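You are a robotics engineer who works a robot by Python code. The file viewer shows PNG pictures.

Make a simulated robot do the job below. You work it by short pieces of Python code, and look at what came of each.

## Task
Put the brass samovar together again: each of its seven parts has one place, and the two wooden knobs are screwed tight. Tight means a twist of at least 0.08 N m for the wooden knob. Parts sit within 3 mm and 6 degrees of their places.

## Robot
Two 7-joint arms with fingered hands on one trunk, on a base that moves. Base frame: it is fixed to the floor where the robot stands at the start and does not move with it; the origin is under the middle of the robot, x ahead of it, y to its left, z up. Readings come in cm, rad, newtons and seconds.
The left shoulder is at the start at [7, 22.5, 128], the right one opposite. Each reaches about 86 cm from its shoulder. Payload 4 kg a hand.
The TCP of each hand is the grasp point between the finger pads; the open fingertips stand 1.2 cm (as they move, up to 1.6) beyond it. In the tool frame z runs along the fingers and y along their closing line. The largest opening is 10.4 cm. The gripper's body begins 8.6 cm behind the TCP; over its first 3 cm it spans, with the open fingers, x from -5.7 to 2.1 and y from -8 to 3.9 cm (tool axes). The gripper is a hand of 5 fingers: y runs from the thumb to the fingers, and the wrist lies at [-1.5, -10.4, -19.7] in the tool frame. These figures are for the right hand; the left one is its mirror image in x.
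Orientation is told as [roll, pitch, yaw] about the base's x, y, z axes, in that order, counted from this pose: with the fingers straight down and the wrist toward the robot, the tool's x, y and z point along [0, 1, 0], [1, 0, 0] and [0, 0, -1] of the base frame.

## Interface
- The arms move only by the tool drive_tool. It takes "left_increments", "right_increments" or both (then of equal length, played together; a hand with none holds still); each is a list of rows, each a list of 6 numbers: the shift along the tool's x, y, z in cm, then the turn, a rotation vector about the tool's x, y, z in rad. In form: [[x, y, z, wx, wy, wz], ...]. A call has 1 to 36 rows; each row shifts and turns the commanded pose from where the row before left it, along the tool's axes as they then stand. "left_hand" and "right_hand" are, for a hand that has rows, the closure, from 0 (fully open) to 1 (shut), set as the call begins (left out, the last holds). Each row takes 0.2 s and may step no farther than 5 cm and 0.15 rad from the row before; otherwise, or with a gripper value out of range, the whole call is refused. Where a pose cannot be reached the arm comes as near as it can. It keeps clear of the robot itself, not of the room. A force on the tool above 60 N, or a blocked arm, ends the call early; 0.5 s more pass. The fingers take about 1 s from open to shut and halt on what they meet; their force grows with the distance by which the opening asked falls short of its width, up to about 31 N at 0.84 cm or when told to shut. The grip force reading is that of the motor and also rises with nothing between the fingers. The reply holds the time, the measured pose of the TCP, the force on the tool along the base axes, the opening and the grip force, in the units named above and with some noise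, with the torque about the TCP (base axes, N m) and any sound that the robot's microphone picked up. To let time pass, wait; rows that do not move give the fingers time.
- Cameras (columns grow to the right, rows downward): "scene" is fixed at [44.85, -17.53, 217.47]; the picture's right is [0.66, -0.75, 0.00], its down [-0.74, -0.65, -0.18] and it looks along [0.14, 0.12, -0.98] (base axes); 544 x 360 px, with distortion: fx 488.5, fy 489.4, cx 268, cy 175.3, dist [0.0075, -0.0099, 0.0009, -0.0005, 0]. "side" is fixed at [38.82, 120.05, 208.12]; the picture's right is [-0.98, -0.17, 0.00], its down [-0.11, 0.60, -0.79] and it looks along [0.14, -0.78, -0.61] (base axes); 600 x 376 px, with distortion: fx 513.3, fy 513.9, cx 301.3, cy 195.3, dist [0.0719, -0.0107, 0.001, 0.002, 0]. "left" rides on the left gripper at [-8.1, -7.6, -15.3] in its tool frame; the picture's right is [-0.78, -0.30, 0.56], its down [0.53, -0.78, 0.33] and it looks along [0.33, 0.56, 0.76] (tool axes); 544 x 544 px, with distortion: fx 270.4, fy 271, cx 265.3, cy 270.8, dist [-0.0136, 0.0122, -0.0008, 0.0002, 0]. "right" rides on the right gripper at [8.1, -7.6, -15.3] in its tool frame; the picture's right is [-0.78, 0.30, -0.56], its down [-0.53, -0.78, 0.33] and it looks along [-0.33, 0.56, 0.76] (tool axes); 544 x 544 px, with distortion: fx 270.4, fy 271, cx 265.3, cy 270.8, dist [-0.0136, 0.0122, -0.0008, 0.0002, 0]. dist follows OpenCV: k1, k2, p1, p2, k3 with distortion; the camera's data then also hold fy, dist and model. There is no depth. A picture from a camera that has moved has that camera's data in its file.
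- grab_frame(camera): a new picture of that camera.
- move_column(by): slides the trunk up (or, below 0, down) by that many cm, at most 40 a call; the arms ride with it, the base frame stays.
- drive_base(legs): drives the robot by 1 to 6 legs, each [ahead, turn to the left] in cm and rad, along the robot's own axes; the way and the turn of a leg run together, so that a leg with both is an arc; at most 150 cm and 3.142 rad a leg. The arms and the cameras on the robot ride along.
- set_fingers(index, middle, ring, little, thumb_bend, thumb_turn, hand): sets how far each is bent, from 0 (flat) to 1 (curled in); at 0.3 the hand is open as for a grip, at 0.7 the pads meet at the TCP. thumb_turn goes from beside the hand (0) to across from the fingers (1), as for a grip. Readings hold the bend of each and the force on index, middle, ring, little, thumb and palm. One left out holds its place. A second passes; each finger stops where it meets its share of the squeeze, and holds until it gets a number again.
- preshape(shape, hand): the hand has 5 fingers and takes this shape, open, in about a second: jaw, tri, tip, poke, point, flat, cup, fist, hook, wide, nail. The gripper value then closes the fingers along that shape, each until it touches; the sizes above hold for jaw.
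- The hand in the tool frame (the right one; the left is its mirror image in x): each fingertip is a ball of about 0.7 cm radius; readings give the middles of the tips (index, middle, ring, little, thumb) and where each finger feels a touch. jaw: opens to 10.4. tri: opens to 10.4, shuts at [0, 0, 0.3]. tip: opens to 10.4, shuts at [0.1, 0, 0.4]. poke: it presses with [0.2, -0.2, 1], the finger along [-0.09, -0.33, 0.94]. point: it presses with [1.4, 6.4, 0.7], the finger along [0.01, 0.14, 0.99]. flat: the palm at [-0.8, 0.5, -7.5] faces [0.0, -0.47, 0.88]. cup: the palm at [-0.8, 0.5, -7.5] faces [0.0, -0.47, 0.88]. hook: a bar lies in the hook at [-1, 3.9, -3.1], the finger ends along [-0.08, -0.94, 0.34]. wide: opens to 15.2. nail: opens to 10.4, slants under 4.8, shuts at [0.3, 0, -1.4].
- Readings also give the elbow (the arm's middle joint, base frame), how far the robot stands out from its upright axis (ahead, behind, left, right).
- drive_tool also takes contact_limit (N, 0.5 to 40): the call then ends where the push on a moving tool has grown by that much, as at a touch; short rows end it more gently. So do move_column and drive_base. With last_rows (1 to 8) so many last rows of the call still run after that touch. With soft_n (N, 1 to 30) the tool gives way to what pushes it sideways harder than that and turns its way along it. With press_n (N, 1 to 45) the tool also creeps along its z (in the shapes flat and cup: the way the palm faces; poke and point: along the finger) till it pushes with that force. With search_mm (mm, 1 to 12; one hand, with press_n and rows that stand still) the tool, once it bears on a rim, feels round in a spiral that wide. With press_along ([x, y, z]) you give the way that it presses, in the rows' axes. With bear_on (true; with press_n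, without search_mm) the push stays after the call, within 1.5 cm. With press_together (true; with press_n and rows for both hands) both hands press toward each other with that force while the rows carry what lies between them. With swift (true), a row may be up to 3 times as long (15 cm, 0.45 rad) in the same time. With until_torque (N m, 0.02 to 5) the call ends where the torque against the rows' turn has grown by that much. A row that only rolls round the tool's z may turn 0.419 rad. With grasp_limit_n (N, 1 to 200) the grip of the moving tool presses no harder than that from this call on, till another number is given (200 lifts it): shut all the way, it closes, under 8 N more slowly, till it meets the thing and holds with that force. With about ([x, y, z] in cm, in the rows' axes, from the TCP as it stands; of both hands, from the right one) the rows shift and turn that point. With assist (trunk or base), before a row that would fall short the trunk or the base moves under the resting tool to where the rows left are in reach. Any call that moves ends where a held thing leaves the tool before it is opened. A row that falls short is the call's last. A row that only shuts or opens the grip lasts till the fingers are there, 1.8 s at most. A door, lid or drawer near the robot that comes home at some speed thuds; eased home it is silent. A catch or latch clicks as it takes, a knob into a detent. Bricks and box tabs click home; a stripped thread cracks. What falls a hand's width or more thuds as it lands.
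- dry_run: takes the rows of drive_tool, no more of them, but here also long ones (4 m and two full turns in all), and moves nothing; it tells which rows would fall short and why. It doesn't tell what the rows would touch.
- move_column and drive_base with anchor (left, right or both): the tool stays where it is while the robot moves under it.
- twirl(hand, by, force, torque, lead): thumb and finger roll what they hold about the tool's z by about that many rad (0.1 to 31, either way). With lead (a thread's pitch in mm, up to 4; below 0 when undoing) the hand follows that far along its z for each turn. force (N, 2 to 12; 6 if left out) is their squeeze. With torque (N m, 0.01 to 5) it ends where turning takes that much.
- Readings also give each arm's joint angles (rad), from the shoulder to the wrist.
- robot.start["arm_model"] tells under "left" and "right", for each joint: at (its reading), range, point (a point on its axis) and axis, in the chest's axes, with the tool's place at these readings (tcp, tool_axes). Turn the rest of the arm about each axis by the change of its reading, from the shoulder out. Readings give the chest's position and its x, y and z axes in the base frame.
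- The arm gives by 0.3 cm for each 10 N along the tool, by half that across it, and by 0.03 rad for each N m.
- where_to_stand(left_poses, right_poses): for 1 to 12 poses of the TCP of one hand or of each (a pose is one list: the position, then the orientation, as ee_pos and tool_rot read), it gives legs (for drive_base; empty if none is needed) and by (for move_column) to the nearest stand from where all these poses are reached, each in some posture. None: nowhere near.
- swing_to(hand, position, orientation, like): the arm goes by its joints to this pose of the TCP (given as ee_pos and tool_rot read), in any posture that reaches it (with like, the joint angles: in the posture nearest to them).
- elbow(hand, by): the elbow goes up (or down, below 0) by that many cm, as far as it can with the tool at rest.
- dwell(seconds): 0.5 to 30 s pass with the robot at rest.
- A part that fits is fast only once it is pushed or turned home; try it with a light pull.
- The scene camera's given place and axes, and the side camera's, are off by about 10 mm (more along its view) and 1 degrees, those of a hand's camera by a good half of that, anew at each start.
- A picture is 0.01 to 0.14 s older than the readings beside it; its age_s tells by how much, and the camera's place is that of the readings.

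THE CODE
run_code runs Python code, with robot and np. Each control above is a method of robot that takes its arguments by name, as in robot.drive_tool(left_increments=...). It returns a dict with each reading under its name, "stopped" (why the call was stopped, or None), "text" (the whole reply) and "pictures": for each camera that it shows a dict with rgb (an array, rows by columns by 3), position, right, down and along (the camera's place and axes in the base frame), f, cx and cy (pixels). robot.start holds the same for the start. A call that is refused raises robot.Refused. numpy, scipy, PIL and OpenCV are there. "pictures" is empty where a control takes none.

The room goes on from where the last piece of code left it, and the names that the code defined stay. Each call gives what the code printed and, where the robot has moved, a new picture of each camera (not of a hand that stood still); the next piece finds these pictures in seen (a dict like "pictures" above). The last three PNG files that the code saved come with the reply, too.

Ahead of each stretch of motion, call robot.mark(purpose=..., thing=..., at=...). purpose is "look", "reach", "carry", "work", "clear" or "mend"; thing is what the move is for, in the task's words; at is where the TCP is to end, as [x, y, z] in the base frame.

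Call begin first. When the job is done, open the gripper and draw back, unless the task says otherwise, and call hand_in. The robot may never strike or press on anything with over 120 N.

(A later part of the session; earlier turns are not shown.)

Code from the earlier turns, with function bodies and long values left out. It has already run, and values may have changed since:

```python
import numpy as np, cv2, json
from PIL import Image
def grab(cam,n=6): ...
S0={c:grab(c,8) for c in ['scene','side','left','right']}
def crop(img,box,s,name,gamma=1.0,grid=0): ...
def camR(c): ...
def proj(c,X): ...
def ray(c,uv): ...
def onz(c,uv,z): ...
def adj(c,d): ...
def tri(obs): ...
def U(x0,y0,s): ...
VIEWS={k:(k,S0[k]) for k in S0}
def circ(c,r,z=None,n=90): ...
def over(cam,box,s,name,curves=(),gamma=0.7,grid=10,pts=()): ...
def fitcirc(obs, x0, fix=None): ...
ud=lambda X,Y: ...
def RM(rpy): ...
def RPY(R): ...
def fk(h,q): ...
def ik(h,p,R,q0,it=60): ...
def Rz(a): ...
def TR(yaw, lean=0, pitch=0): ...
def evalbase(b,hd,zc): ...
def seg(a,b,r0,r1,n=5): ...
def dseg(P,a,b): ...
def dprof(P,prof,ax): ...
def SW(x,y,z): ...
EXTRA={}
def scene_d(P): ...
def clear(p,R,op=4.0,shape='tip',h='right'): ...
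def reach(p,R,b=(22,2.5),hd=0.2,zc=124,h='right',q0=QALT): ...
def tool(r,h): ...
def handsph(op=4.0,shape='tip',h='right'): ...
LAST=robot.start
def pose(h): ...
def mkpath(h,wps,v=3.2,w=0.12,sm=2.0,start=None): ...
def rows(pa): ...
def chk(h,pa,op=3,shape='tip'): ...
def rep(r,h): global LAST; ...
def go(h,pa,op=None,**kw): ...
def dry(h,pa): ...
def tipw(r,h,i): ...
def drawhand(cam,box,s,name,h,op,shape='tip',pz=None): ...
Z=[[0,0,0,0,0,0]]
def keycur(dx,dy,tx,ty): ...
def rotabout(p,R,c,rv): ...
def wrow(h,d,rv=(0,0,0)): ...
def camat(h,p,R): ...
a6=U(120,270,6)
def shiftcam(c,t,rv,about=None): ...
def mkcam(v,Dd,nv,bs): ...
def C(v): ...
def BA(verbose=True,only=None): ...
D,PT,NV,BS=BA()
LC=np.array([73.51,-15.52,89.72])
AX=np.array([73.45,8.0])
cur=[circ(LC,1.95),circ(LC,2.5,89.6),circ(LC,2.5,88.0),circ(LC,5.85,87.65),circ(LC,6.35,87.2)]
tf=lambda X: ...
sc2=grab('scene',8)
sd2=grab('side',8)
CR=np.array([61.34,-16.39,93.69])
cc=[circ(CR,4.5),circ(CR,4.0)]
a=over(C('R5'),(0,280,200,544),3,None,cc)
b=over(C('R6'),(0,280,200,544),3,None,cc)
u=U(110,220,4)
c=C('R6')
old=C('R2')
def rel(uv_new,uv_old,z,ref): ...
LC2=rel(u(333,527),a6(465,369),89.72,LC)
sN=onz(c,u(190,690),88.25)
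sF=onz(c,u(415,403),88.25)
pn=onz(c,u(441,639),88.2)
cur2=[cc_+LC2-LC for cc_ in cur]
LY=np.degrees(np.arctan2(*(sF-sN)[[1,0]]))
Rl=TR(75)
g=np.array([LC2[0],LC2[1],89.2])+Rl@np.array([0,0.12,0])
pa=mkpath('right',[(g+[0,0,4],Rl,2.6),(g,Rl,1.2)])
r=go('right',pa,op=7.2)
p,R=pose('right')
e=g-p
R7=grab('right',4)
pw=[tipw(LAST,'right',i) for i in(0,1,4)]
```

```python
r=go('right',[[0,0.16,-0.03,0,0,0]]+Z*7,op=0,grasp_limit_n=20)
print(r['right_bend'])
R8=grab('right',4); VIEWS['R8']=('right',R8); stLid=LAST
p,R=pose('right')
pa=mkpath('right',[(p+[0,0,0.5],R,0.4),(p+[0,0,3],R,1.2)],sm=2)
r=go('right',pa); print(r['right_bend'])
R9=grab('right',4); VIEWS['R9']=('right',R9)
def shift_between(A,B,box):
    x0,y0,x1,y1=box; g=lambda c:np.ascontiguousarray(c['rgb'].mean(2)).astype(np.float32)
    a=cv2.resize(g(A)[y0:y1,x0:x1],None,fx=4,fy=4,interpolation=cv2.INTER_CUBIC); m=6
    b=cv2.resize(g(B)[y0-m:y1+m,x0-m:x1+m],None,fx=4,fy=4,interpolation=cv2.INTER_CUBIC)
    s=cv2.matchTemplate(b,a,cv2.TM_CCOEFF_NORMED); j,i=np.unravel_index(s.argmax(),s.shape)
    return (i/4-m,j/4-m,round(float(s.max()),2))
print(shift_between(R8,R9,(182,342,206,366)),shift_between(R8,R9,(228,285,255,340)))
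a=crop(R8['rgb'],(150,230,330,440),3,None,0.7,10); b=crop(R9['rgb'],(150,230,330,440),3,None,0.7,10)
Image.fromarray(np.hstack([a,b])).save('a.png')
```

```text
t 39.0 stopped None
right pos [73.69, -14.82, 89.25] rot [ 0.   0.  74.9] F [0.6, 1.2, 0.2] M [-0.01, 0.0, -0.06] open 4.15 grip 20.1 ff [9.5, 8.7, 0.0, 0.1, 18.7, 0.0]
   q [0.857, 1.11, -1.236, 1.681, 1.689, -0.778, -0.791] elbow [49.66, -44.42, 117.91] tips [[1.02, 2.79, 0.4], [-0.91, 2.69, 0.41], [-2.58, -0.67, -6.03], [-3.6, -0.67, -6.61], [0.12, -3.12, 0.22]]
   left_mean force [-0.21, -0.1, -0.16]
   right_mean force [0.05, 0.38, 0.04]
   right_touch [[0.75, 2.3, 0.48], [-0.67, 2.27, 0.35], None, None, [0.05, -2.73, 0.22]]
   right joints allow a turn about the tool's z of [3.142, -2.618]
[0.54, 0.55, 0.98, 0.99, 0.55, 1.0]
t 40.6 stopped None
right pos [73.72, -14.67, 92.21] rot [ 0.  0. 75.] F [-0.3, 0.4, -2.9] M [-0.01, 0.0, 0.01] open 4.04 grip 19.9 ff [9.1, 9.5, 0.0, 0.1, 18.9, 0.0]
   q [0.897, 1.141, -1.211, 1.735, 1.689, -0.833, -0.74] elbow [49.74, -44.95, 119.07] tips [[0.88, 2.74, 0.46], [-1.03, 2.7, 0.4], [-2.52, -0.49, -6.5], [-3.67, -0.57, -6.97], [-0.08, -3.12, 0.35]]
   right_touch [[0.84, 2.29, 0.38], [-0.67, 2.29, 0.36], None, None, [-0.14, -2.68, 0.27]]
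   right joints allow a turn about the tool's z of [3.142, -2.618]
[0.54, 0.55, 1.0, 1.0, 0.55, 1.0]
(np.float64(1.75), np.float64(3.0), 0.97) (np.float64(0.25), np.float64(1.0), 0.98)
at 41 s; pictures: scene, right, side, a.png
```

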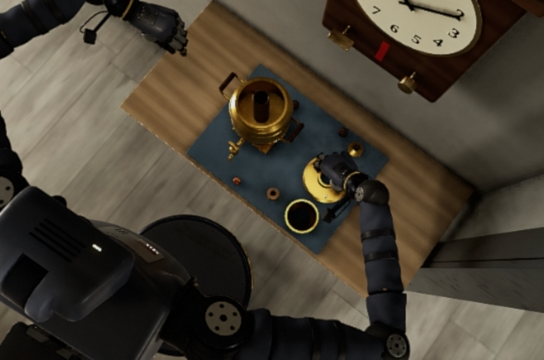

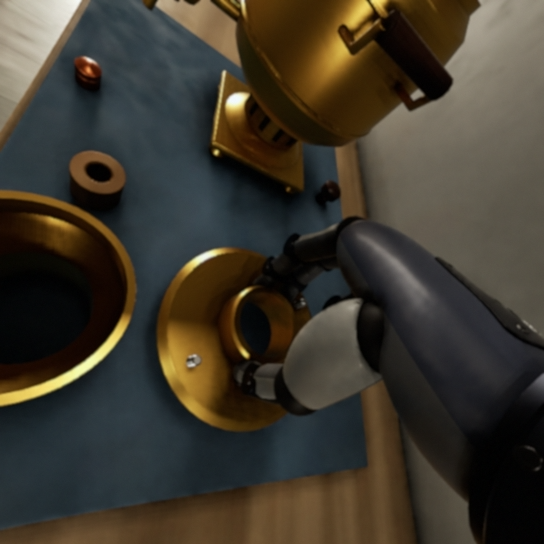

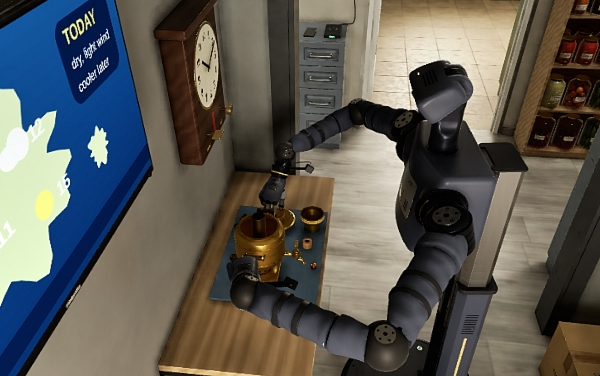

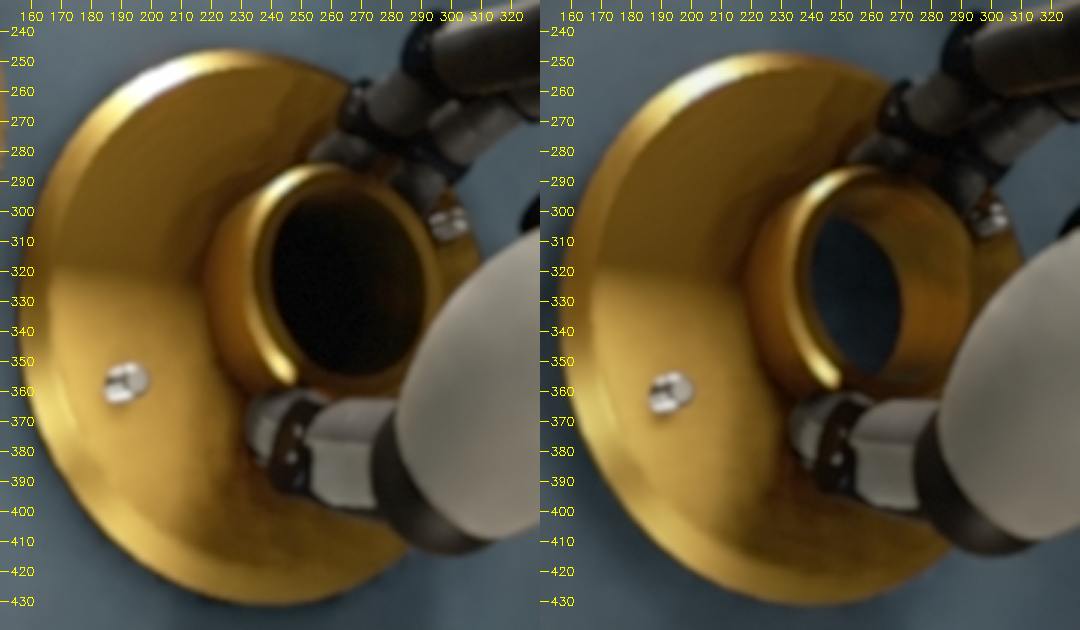

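```python
Ra=grab('right',4)
print('now',shift_between(R9,Ra,(182,346,206,370)),shift_between(R9,Ra,(228,285,255,340)))
r=rep(robot.dwell(seconds=1.5),'right')
Rb=grab('right',4)
print('after',shift_between(Ra,Rb,(182,346,206,370)),shift_between(Ra,Rb,(228,285,255,340)))
a=crop(Ra['rgb'],(150,230,330,440),3,None,0.7,10); b=crop(Rb['rgb'],(150,230,330,440),3,None,0.7,10)
Image.fromarray(np.hstack([a,b])).save('a.png')
```

```text
now (np.float64(0.0), np.float64(0.0), 1.0) (np.float64(0.0), np.float64(0.0), 1.0)
t 42.1 stopped None
right pos [73.71, -14.66, 92.2] rot [ 0.  0. 75.] F [-0.7, 0.1, -2.8] M [-0.01, -0.04, -0.01] open 4.02 grip 20.3 ff [9.9, 11.1, 0.1, 0.0, 19.1, 0.1]
   q [0.897, 1.141, -1.211, 1.733, 1.689, -0.833, -0.742] elbow [49.74, -44.95, 119.07] tips [[0.92, 2.79, 0.43], [-0.94, 2.69, 0.42], [-2.47, -0.38, -6.6], [-3.67, -0.57, -6.97], [-0.08, -3.12, 0.35]]
   left_mean force [-0.17, -0.06, -0.14]
   right_mean force [-0.01, -0.12, -2.45]
   right_touch [[0.73, 2.33, 0.38], [-0.66, 2.38, 0.39], None, None, [-0.03, -2.69, 0.27]]
after (np.float64(-0.25), np.float64(-0.25), 0.97) (np.float64(0.25), np.float64(-0.25), 0.99)
at 42 s; pictures: scene, side, a.png
```

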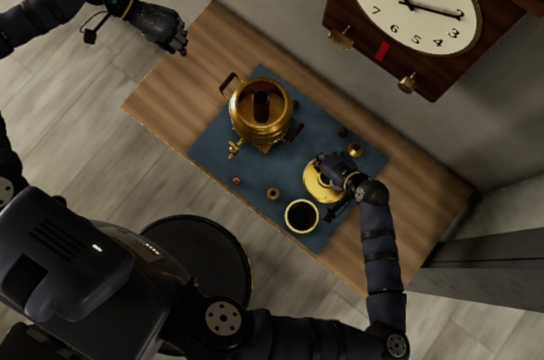

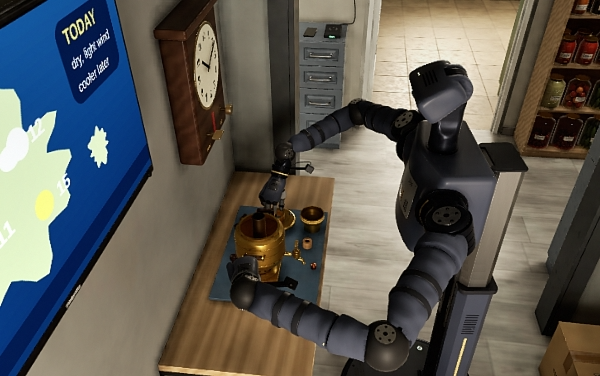

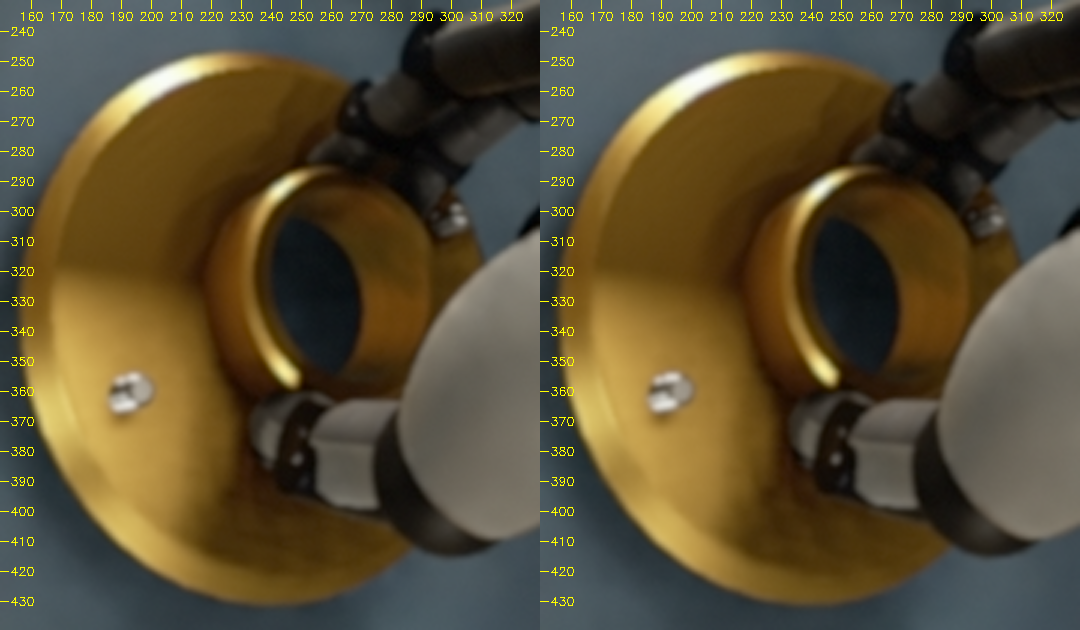

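```python
robot.mark(purpose='carry',thing='lid',at=[73.5,8.1,108.8])
p,R=pose('right')
pa=mkpath('right',[(p+[0,0,5],R,1.6),([73.6,-13.5,106],TR(62),2.0)],sm=4)
r=go('right',pa)
Rc=grab('right',4)
print('after',shift_between(Rb,Rc,(182,346,206,370)),shift_between(Rb,Rc,(228,285,255,340)))
```

```text
t 44.8 stopped None
right pos [73.66, -13.57, 106.11] rot [-0.1  0.1 62. ] F [0.9, 0.2, -1.9] M [0.01, 0.01, -0.03] open 4.02 grip 20.0 ff [10.0, 11.2, 0.0, 0.1, 19.1, 0.0]
   q [1.148, 1.236, -1.138, 1.969, 1.587, -1.018, -0.218] elbow [48.86, -46.4, 123.62] tips [[0.87, 2.68, 0.43], [-0.94, 2.69, 0.42], [-2.47, -0.38, -6.6], [-3.67, -0.57, -6.97], [-0.03, -3.23, 0.33]]
   right_touch [[0.75, 2.35, 0.45], [-0.61, 2.24, 0.37], None, None, [-0.03, -2.69, 0.3]]
   right joints allow a turn about the tool's z of [2.793, -2.967]
after (np.float64(-0.5), np.float64(0.0), 0.84) (np.float64(-2.25), np.float64(2.0), 0.73)
at 45 s; pictures: scene, right, side
```

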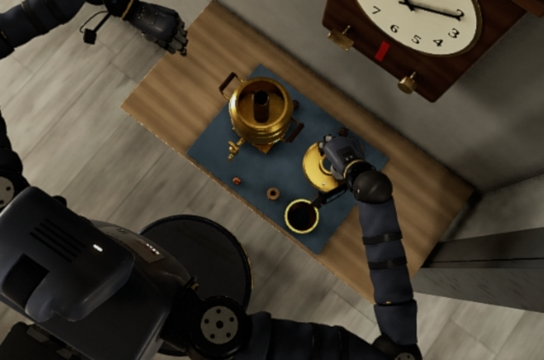

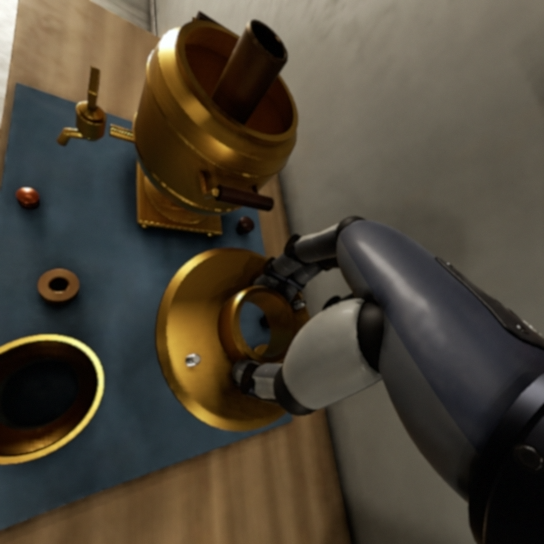

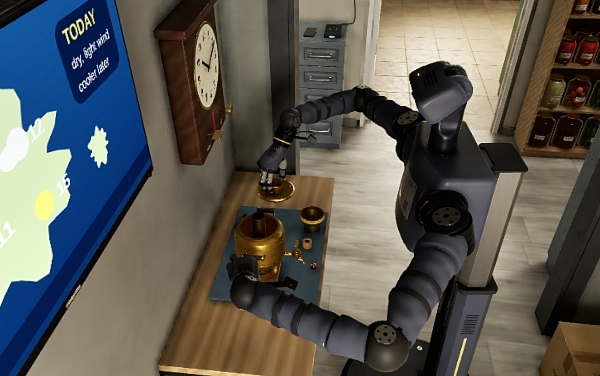

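```python
VIEWS['Rc']=('right',Rc)
Rl2=TR(42.8)
h0=np.array([73.45,8.0,114.0])+Rl2@np.array([0,0.12,0])
pa=mkpath('right',[([73.5,-8.5,113.5],TR(55),2.0),([73.5,-2,115.6],TR(49),2.0),(h0+[0,-2,1.3],Rl2,2.0),(h0,Rl2,1.0)],sm=3.5)
chk('right',pa,4.5,'tri')
print(min(min(v.min() for k,v in scene_d(circ(p-[0,0,2.25],6.4)).items() if k in('body','handle')) for p,R in pa))
r=go('right',pa)
R6b=grab('right',6); VIEWS['R10']=('right',R6b); L8=grab('left',6); VIEWS['L8']=('left',L8); NV['L8']=NV['L7']
p5,R5_=pose('right'); pL_,RL_=tool(stLid,'right')
sam=[circ(np.r_[AX,110.8],1.85),circ(np.r_[AX,106.95],5.48),circ(np.r_[AX,106.95],6.15)]
over(C('R10'),(110,220,380,460),4,'a.png',[tf(c) for c in cur2[:1]+cur2[4:]]+sam,gamma=0.7)
over(C('L8'),(190,70,330,225),7,'b.png',[tf(c) for c in cur2[:1]+cur2[4:]]+sam,gamma=0.7);
```

```text
18 rows; clearance {'body': 2.4, 'handle': 5.9, 'tap': 17.1, 'wall': 14.8, 'clock': 8.2, 'door': 18.4, 'table': 18.4, 'crown': 13.2}
2.3845572443612895
t 49.0 stopped None
right pos [73.52, 8.1, 114.11] rot [ 0.1 -0.1 42.9] F [-0.5, -0.2, -2.2] M [-0.02, 0.0, -0.02] open 4.02 grip 19.9 ff [10.0, 11.2, 0.0, 0.0, 19.0, 0.0]
   q [1.424, 0.588, -1.218, 1.908, 1.117, -1.375, 0.721] elbow [62.36, -29.63, 124.76] tips [[0.87, 2.68, 0.43], [-0.79, 2.71, 0.41], [-2.47, -0.38, -6.6], [-3.67, -0.57, -6.97], [-0.03, -3.23, 0.33]]
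   right_touch [[0.67, 2.29, 0.36], [-0.62, 2.36, 0.37], None, None, [-0.01, -2.7, 0.28]]
   right joints allow a turn about the tool's z of [2.793, -3.142]
at 49 s; pictures: scene, right, side, a.png, b.png
```

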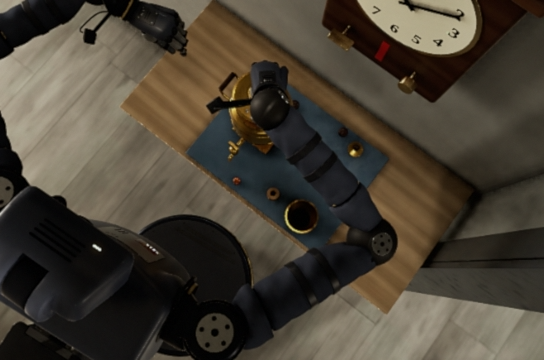

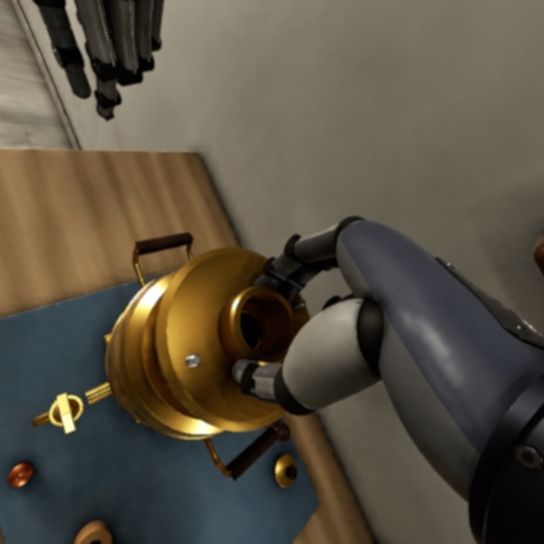

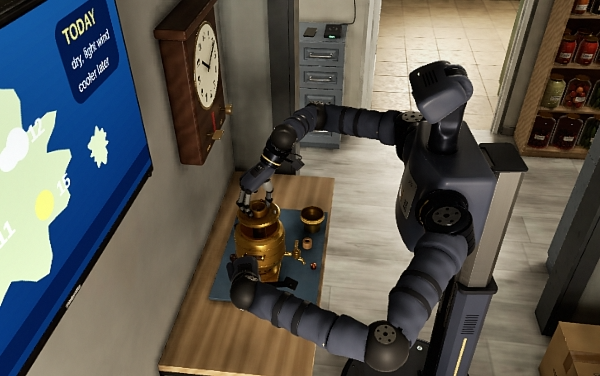

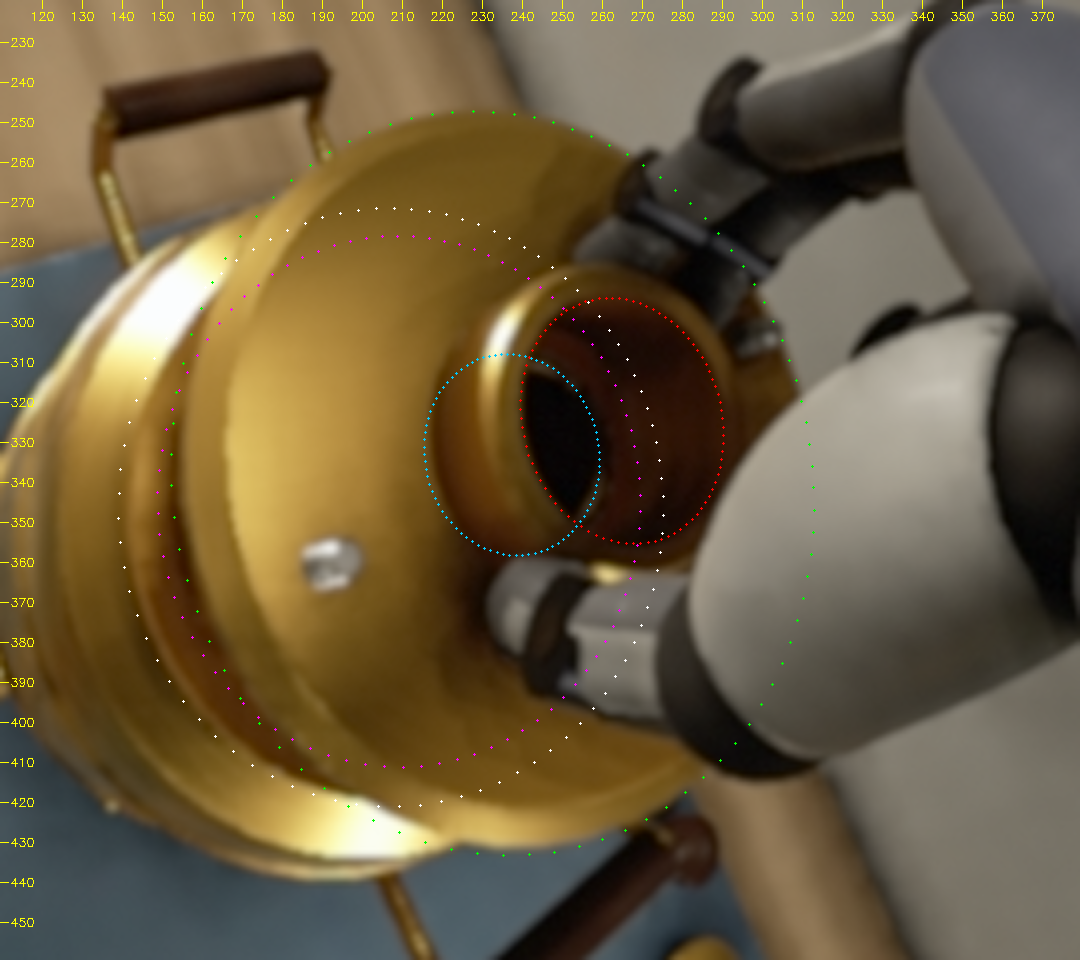

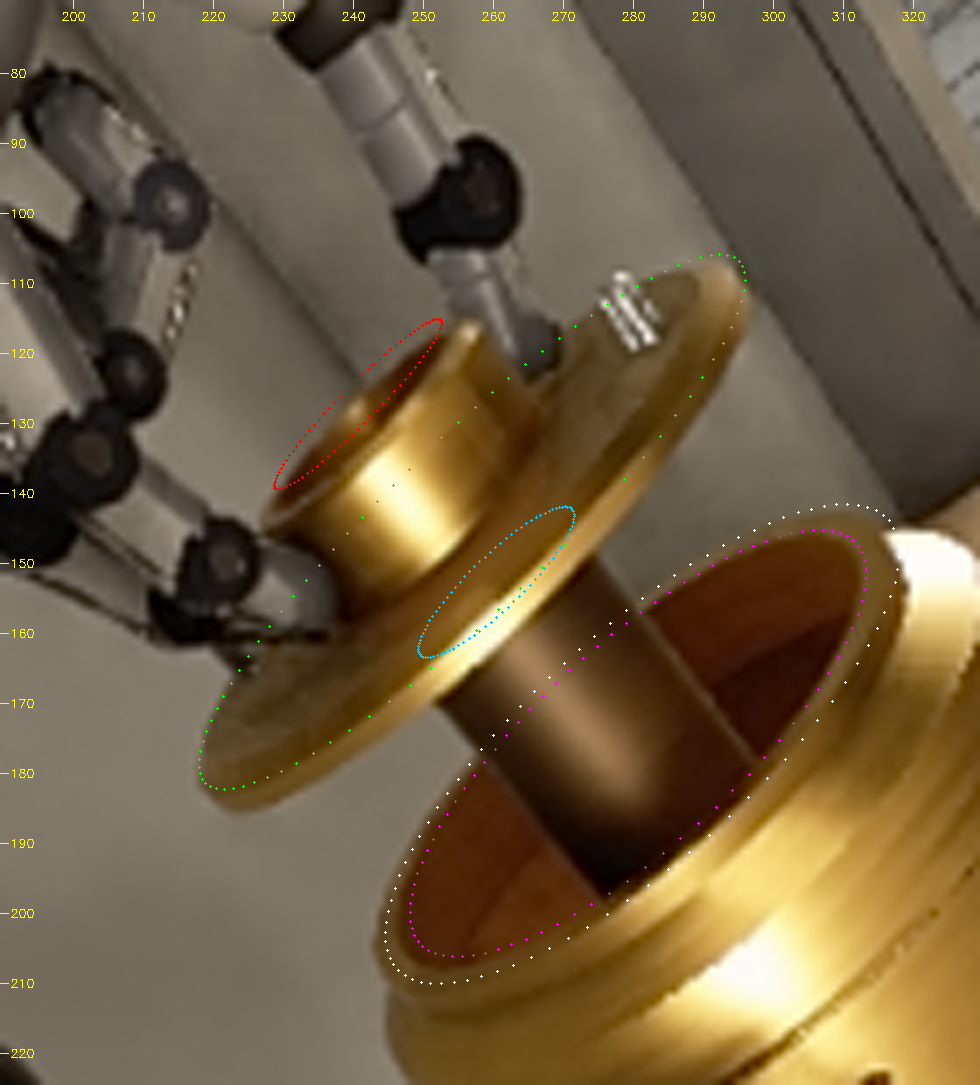

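```python
def axis_az(c,left_pts,right_pts,ref):
    # vertical cylinder: azimuth of both outline edges -> lateral offset from ref and radius
    az=lambda pts:np.mean([np.arctan2(d[1],d[0]) for d in ray(c,pts)])
    a1,a2=az(left_pts),az(right_pts); v=np.array(ref[:2])-c['position'][:2]; dist=np.linalg.norm(v)
    am=(a1+a2)/2; off=(am-np.arctan2(v[1],v[0]))*dist
    return round(off,3),np.array([-np.sin(am),np.cos(am)]).round(2),round(abs(np.sin((a1-a2)/2))*dist,3)
u=U(190,70,7); c=C('L8')
print('chimney',axis_az(c,[u(437,703),u(520,800),u(605,897)],[u(598,555),u(680,658),u(762,763)],AX))
print('collar',axis_az(c,[u(266,528),u(300,568)],[u(482,330),u(510,372),u(538,412)],AX))
print('lid edge',axis_az(c,[u(200,780),u(210,797)],[u(738,272),u(746,288)],AX))
u=U(110,220,4); c=C('R10')
zt=pose('right')[0][2]+0.47
print('hole',fitcirc([(c,[u(*p) for p in[(524,400),(540,335),(600,296),(670,315),(715,385),(722,440),(560,505)]])],[73.4,8,zt,1.93],fix={2:zt}))
print('chim inner',fitcirc([(c,[u(*p) for p in[(532,371),(560,385),(582,415),(592,460),(586,495),(575,513)]])],[73.4,8,110.7,1.58],fix={2:110.7,3:1.58}))
print('rim inner',fitcirc([(c,[u(*p) for p in[(158,390),(146,460),(150,550),(180,645),(240,730),(300,775)]])],[73.4,8,106.8,5.5],fix={2:106.8,3:5.5}))
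over(C('Rc'),(140,10,310,180),6,'a.png',sam,gamma=0.6)
over(C('R10'),(215,280,305,370),10,'b.png',[],gamma=0.45);
```

```text
chimney (np.float64(0.204), array([0.9 , 0.44]), np.float64(1.981))
collar (np.float64(0.029), array([0.9 , 0.44]), np.float64(2.434))
lid edge (np.float64(0.053), array([0.9 , 0.44]), np.float64(6.327))
hole (array([ 73.44061455,   8.02928853, 114.58      ,   1.93645361]), np.float64(0.026064676448162523))
chim inner (array([ 73.62724233,   7.95113463, 110.7       ,   1.58      ]), np.float64(0.011186232962602545))
rim inner (array([ 73.16633635,   7.88687228, 106.8       ,   5.5       ]), np.float64(0.11620300901619676))
at 49 s; pictures: a.png, b.png
```

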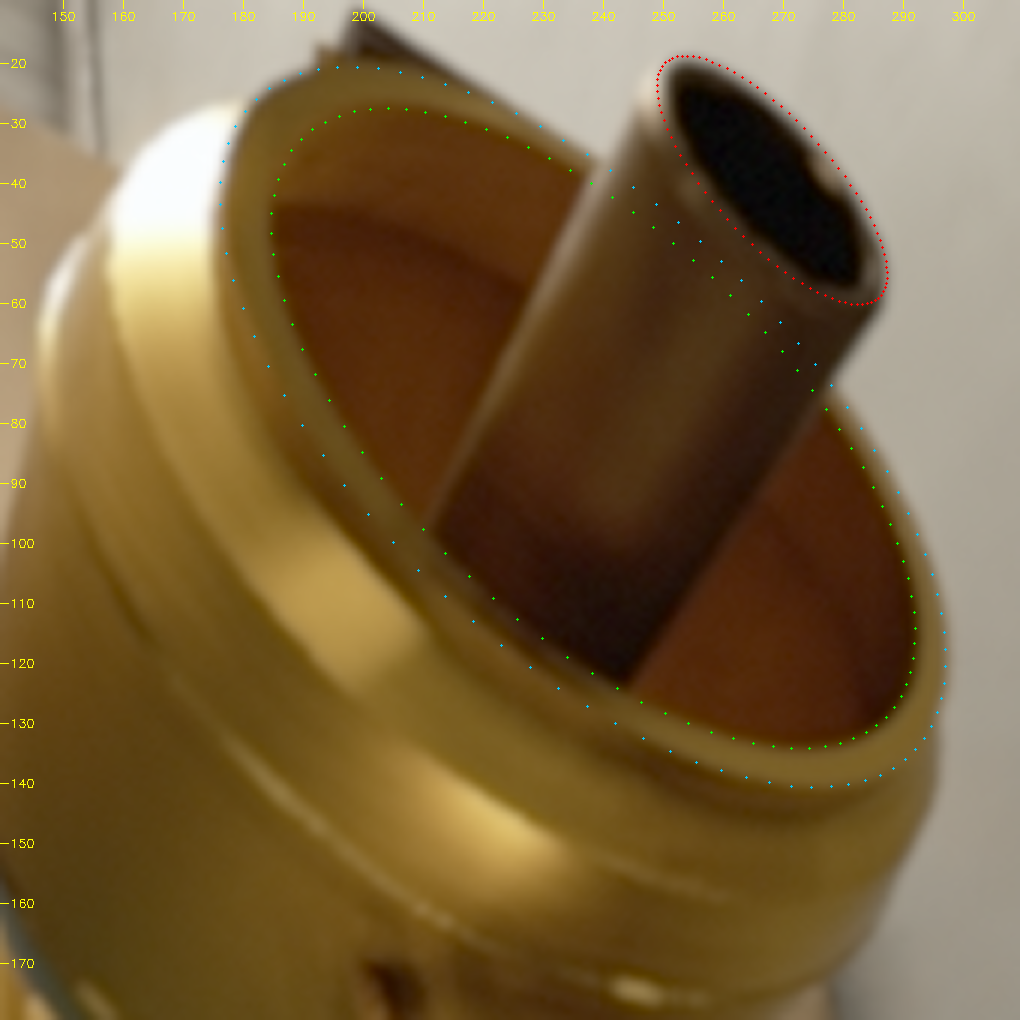

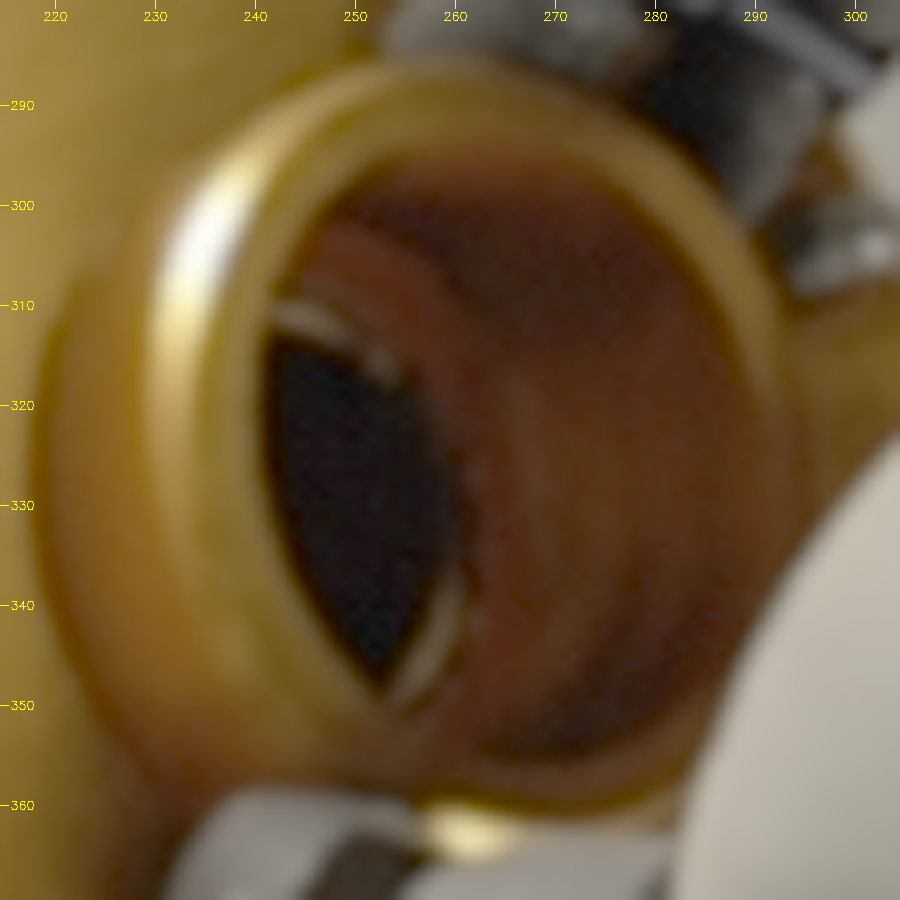

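```python
p,R=pose('right')
q=p+[0.16,-0.03,0]
pa=mkpath('right',[([q[0],q[1],113.5],R,0.4),([q[0],q[1],112.3],R,0.35),([q[0],q[1],108.4],R,0.5)],sm=1.5)
r=go('right',pa,contact_limit=6)
L9=grab('left',4); VIEWS['L9']=('left',L9); NV['L9']=NV['L7']
over(C('L9'),(200,90,340,230),7,'a.png',[],gamma=0.7);
```

```text
t 52.4 stopped stopped in row 15 (right hand): the force on the tool changed by as much as was asked; the commanded pose now lies on the row's line, as far along as the tool got
right pos [73.67, 8.25, 109.34] rot [ 0.1 -0.1 42.9] F [0.0, -0.1, -0.4] M [-0.03, -0.02, 0.06] open 3.98 grip 19.6 ff [10.4, 11.3, 0.0, 0.0, 19.4, 0.0]
   q [1.335, 0.602, -1.269, 1.916, 1.018, -1.297, 0.73] elbow [61.97, -30.22, 122.41] tips [[0.87, 2.68, 0.43], [-0.79, 2.71, 0.41], [-2.47, -0.38, -6.6], [-3.67, -0.57, -6.97], [-0.03, -3.23, 0.33]]
   right_touch [[0.74, 2.28, 0.42], [-0.62, 2.27, 0.42], None, None, [-0.05, -2.7, 0.36]]
   right joints allow a turn about the tool's z of [2.793, -3.316]
   stopped in row 15 (right hand) the force on the tool changed by as much as was asked; the commanded pose now lies on the row's line, as far along as the tool got
at 52 s; pictures: scene, right, side, a.png
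```

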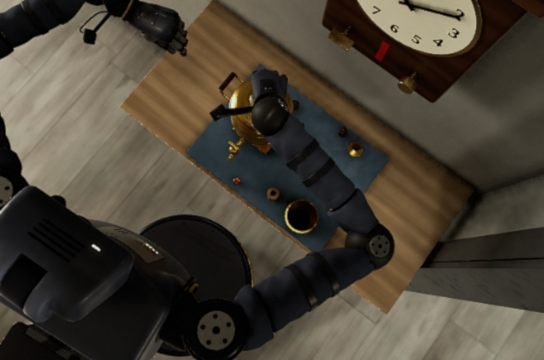

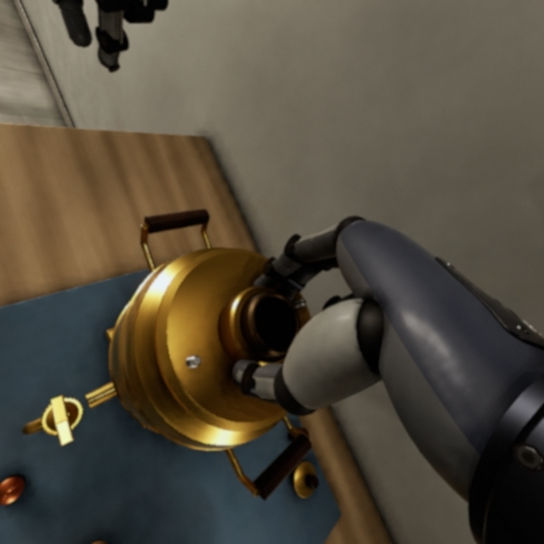

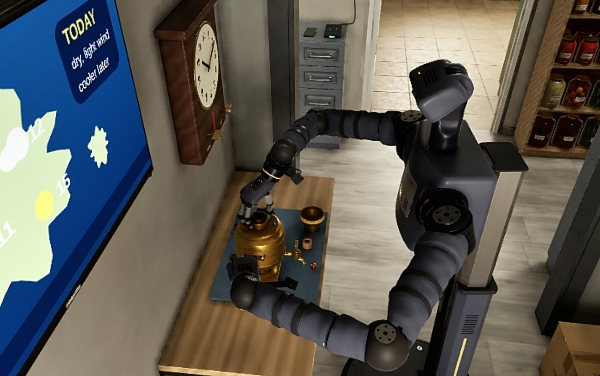

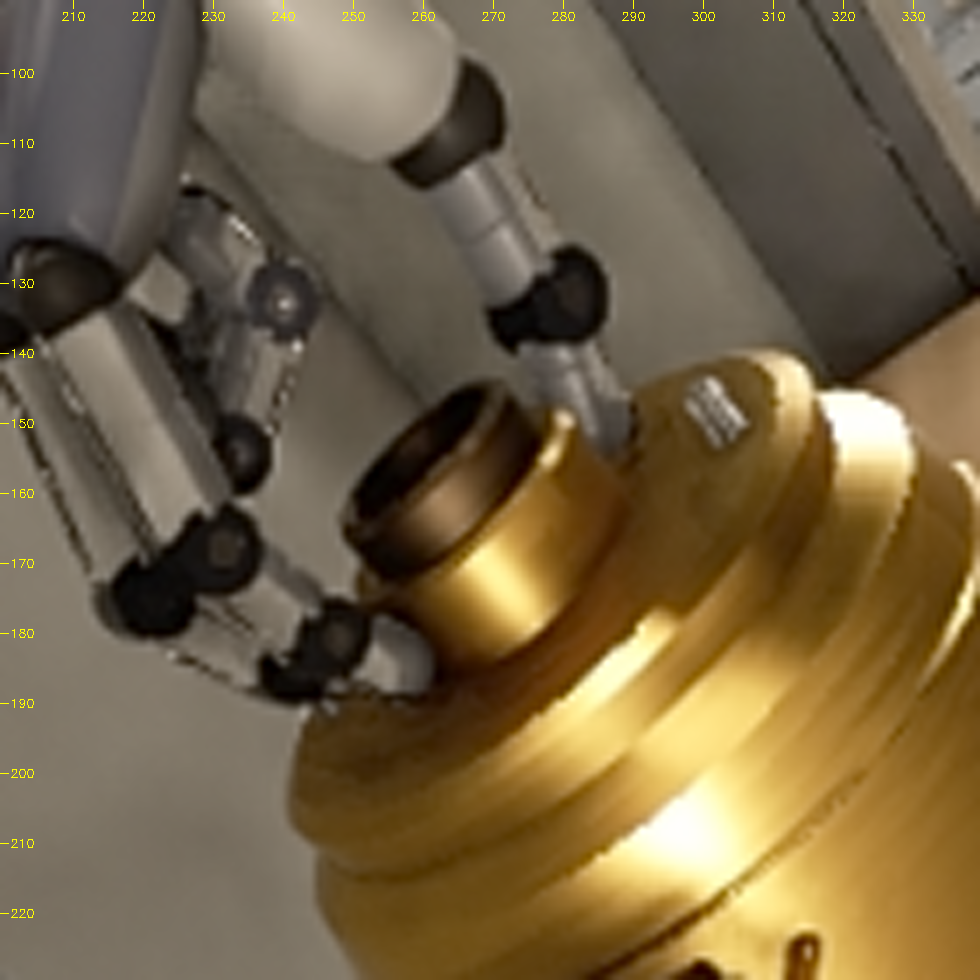

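```python
robot.mark(purpose='work',thing='lid',at=[73.6,8.2,109.2])
r=go('right',Z*6,press_n=10)
L10=grab('left',4); VIEWS['L10']=('left',L10); NV['L10']=NV['L7']
R11=grab('right',4); VIEWS['R11']=('right',R11)
over(C('L10'),(230,130,340,230),9,'a.png',[],gamma=0.8);
```

```text
t 53.9 stopped None
right pos [73.75, 8.16, 109.29] rot [ 0.1 -0.5 42.9] F [-0.7, -0.2, 6.5] M [-0.04, 0.02, -0.01] open 3.98 grip 20.3 ff [9.6, 10.5, 0.1, 0.1, 19.9, 0.0]
   q [1.33, 0.604, -1.269, 1.916, 1.011, -1.293, 0.731] elbow [62.31, -30.27, 122.48] tips [[0.87, 2.68, 0.43], [-0.94, 2.67, 0.4], [-2.47, -0.38, -6.6], [-3.67, -0.57, -6.97], [-0.03, -3.23, 0.33]]
   left_mean force [-0.04, -0.26, -0.05]
   right_mean force [0.01, -0.5, 5.44]
   right_touch [[0.8, 2.26, 0.48], [-0.66, 2.26, 0.44], None, None, [-0.04, -2.73, 0.31]]
   right joints allow a turn about the tool's z of [2.443, -3.316]
at 54 s; pictures: scene, side, a.png
```

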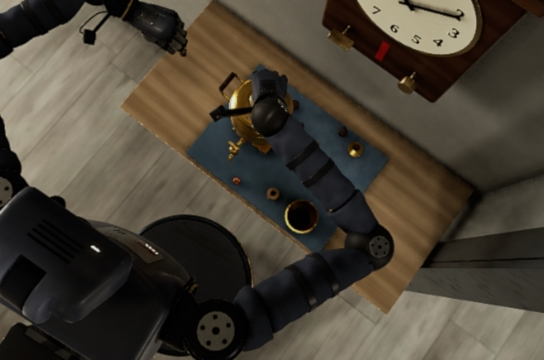

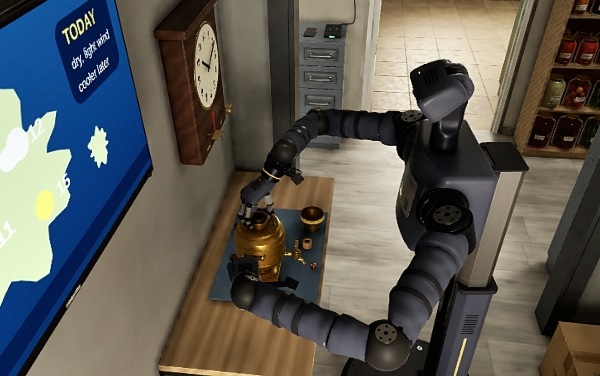

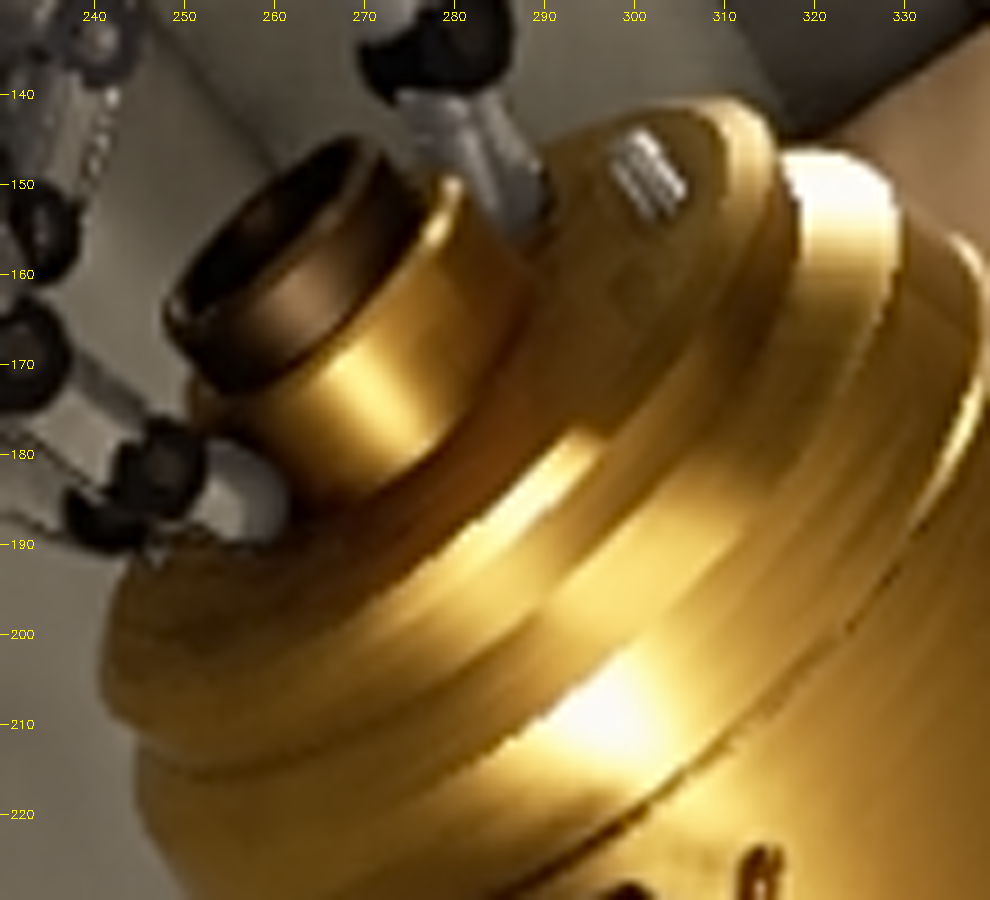

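```python
def knobcur(c,z0=86.97): return [circ(c,0.72,z0,40),circ(c,0.72,z0+1.3,40),circ(c,1.15,z0+1.6,40),circ(c,1.15,z0+2.4,40),circ(c,0.05,z0+2.8,4)]
def tile(views,c,half,s,curves,name,gamma=0.5,cols=3):
    T=[]
    for v in views:
        cam=C(v) if isinstance(v,str) else v
        dist=(np.array(c)-cam['position'])@cam['along']; uv=proj(cam,c)[0]
        h=int(half*cam['f']/dist)+1; x0=int(uv[0])-h; y0=int(uv[1])-h
        cam=dict(cam); pad=80; cam['rgb']=np.pad(cam['rgb'],((pad,pad),(pad,pad),(0,0))); cam['cx']+=pad; cam['cy']+=pad
        a=over(cam,(x0+pad,y0+pad,x0+pad+2*h,y0+pad+2*h),s/(2*h),None,curves,gamma,0)
        a=cv2.resize(a,(s,s)); cv2.putText(a,v if isinstance(v,str) else '',(4,14),0,0.5,(255,255,0),1); T.append(a)
    while len(T)%cols: T.append(np.zeros_like(T[0]))
    Image.fromarray(np.vstack([np.hstack(T[i:i+cols]) for i in range(0,len(T),cols)])).save(name)
KA=PT['knobA'].copy(); KB=PT['knobB'].copy()
tile(['L1','L2','L4','R1','R2','scene'],KA-[0,0,.7],2.6,400,knobcur(KA),'a.png')
tile(['R1','R3','R5','R7','R9','Rc'],KB-[0,0,.7],2.6,400,knobcur(KB),'b.png')
```

```text
at 54 s; pictures: a.png, b.png
```

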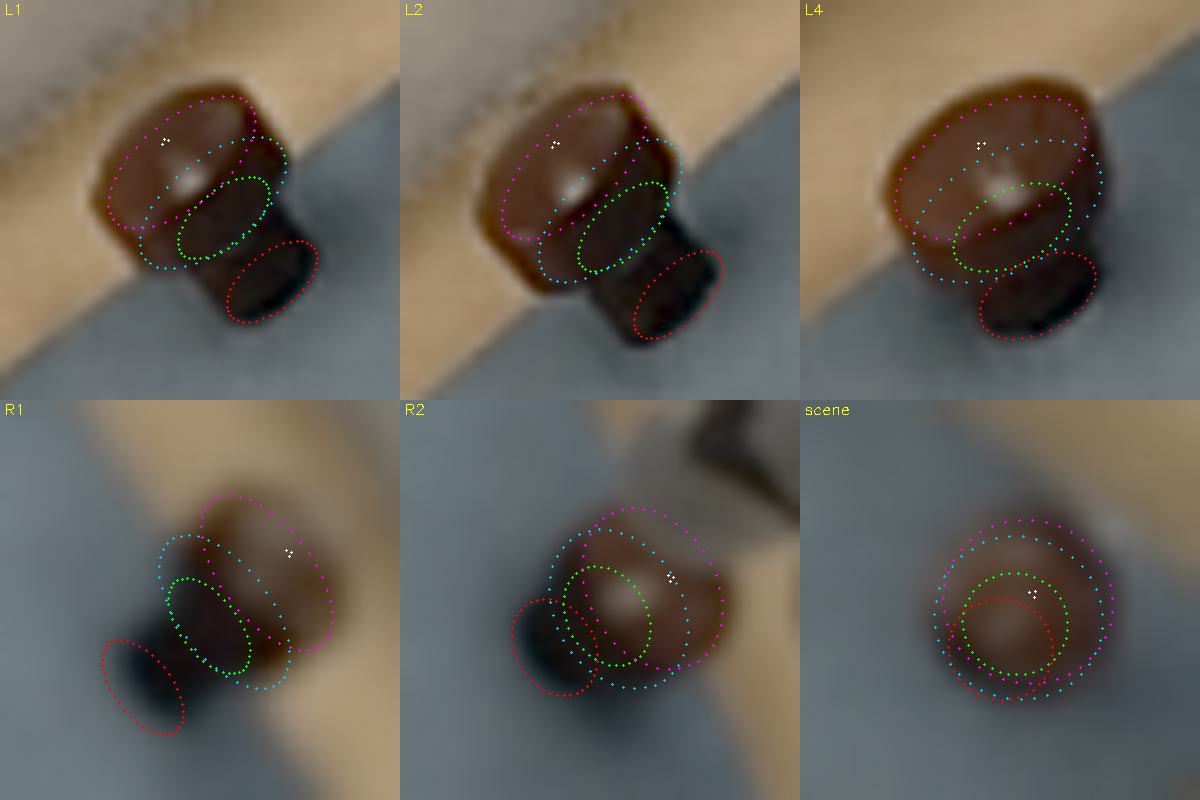

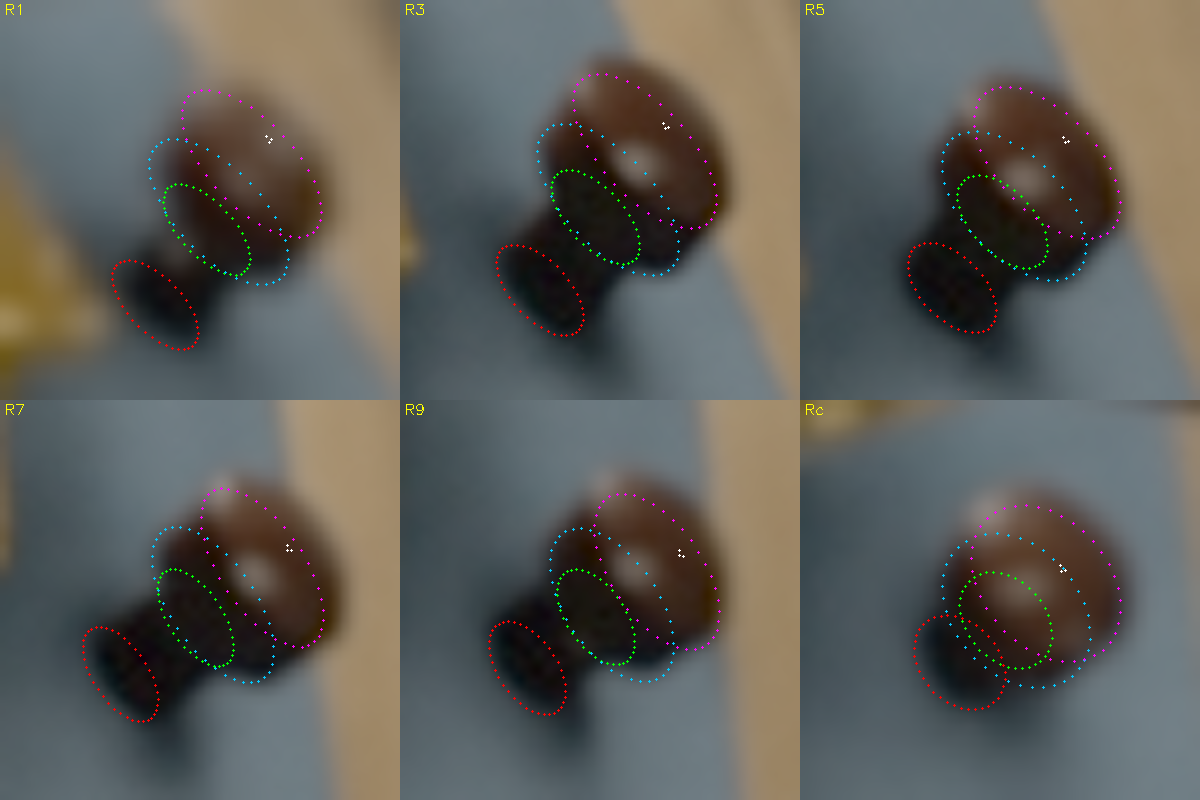

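```python
AX=np.array([73.55,8.0])
PROF=[(0,86.9),(5.5,86.9),(5.5,88.9),(4.5,89.6),(4.5,92),(7.3,95.4),(7.7,103.3),(7.3,105.3),(6.3,106.3),(6.35,107.4),(5.8,107.9),(2.55,107.95),(2.55,109.75),(1.95,109.75),(1.95,110.85),(0,110.85)]
EXTRA['cap']=lambda P:dprof(P,[(0,86.9),(2.15,86.9),(2.15,88.2),(0.8,88.8),(0.8,90.2),(0,90.2)],[85.6,-15.38])
EXTRA['key']=lambda P:np.min([dseg(P,SW(-11.2,-1.1,z),SW(-11.2,1.1,z))-0.35 for z in(99.5,100.5,101.5,102.2)],0)
p,R=pose('right')
robot.mark(purpose='clear',thing='lid',at=[74,6,115])
RA=TR(42)
pa=mkpath('right',[(p+[0,0,3.4],R,1.6),(p+[1,-4,5.6],R,3),([83,-11,108],RA),([86.3,-10.2,96],RA)]); pa=[pa[0]]+pa
chk('right',pa,6.4,'tri'); print(clear(*pa[-1],10.4,'tri')); print(clear([86.68,-9.88,89.35],RA,4))
r=go('right',pa,op=6.4)
robot.mark(purpose='reach',thing='wooden knob',at=[86.7,-9.9,89.35])
r=rep(robot.preshape(shape='tip',hand='right'),'right')
R12=grab('right',6); VIEWS['R12']=('right',R12); L11=grab('left',6); VIEWS['L11']=('left',L11); NV['L11']=NV['L7']; sc3=grab('scene',8); VIEWS['sc3']=('scene',sc3); sd3=grab('side',8); VIEWS['sd3']=('side',sd3)
def knobcur(c,z0=86.97): return [circ(c,0.7,z0,40),circ(c,1.22,z0+1.55,40),circ(c,1.22,z0+2.45,40)]
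tile(['R12','sc3'],KA-[0,0,.7],2.6,450,knobcur(KA),'a.png',cols=2)
tile(['L11','sc3','sd3'],np.r_[AX,108],8,520,[],'b.png',gamma=0.8,cols=3)
```

```text
17 rows; clearance {'body': 0.3, 'handle': 6.4, 'tap': 12.6, 'wall': 3.4, 'clock': 6.6, 'door': 22.9, 'table': 8.3, 'crown': 17.1, 'cap': 5.4, 'key': 9.8}
{'body': 9.8, 'handle': 7.5, 'tap': 21.9, 'wall': 3.4, 'clock': 9.4, 'door': 23.5, 'table': 8.3, 'crown': 15.6, 'cap': 5.6, 'key': 19.4}
{'body': 7.4, 'handle': 3.7, 'tap': 18.1, 'wall': 3.0, 'clock': 14.4, 'door': 23.8, 'table': 1.6, 'crown': 13.9, 'cap': 1.2, 'key': 17.3}
t 58.5 stopped None
right pos [86.18, -10.6, 95.41] rot [-0.2  0.7 42.1] F [0.6, -0.4, -0.2] M [0.01, 0.02, -0.02] open 6.52 grip 0.0 ff [0.0, 0.0, 0.0, 0.0, 0.1, 0.0]
   q [1.072, 0.878, -1.229, 1.489, 1.234, -0.86, 0.044] elbow [56.1, -38.53, 118.12] tips [[0.96, 3.87, 0.37], [-0.81, 3.9, 0.44], [-2.47, -0.73, -5.51], [-3.61, -0.78, -6.18], [-0.07, -3.99, 0.32]]
   right joints allow a turn about the tool's z of [2.967, -1.571]
t 59.4 stopped None
right pos [86.16, -10.58, 95.45] rot [-0.3  0.6 42.1] F [-0.7, -0.6, 0.6] M [0.0, 0.02, -0.03] open 9.81 grip 0.0 ff [0.0, 0.0, 0.1, 0.0, 0.0, 0.0]
   q [1.072, 0.88, -1.229, 1.491, 1.232, -0.86, 0.045] elbow [55.89, -38.42, 118.27] tips [[-0.04, 5.79, 0.24], [-0.91, -0.45, -4.21], [-2.47, -0.73, -5.51], [-3.61, -0.78, -6.18], [-0.06, -5.88, 0.26]]
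at 59 s; pictures: scene, right, side, a.png, b.png
```

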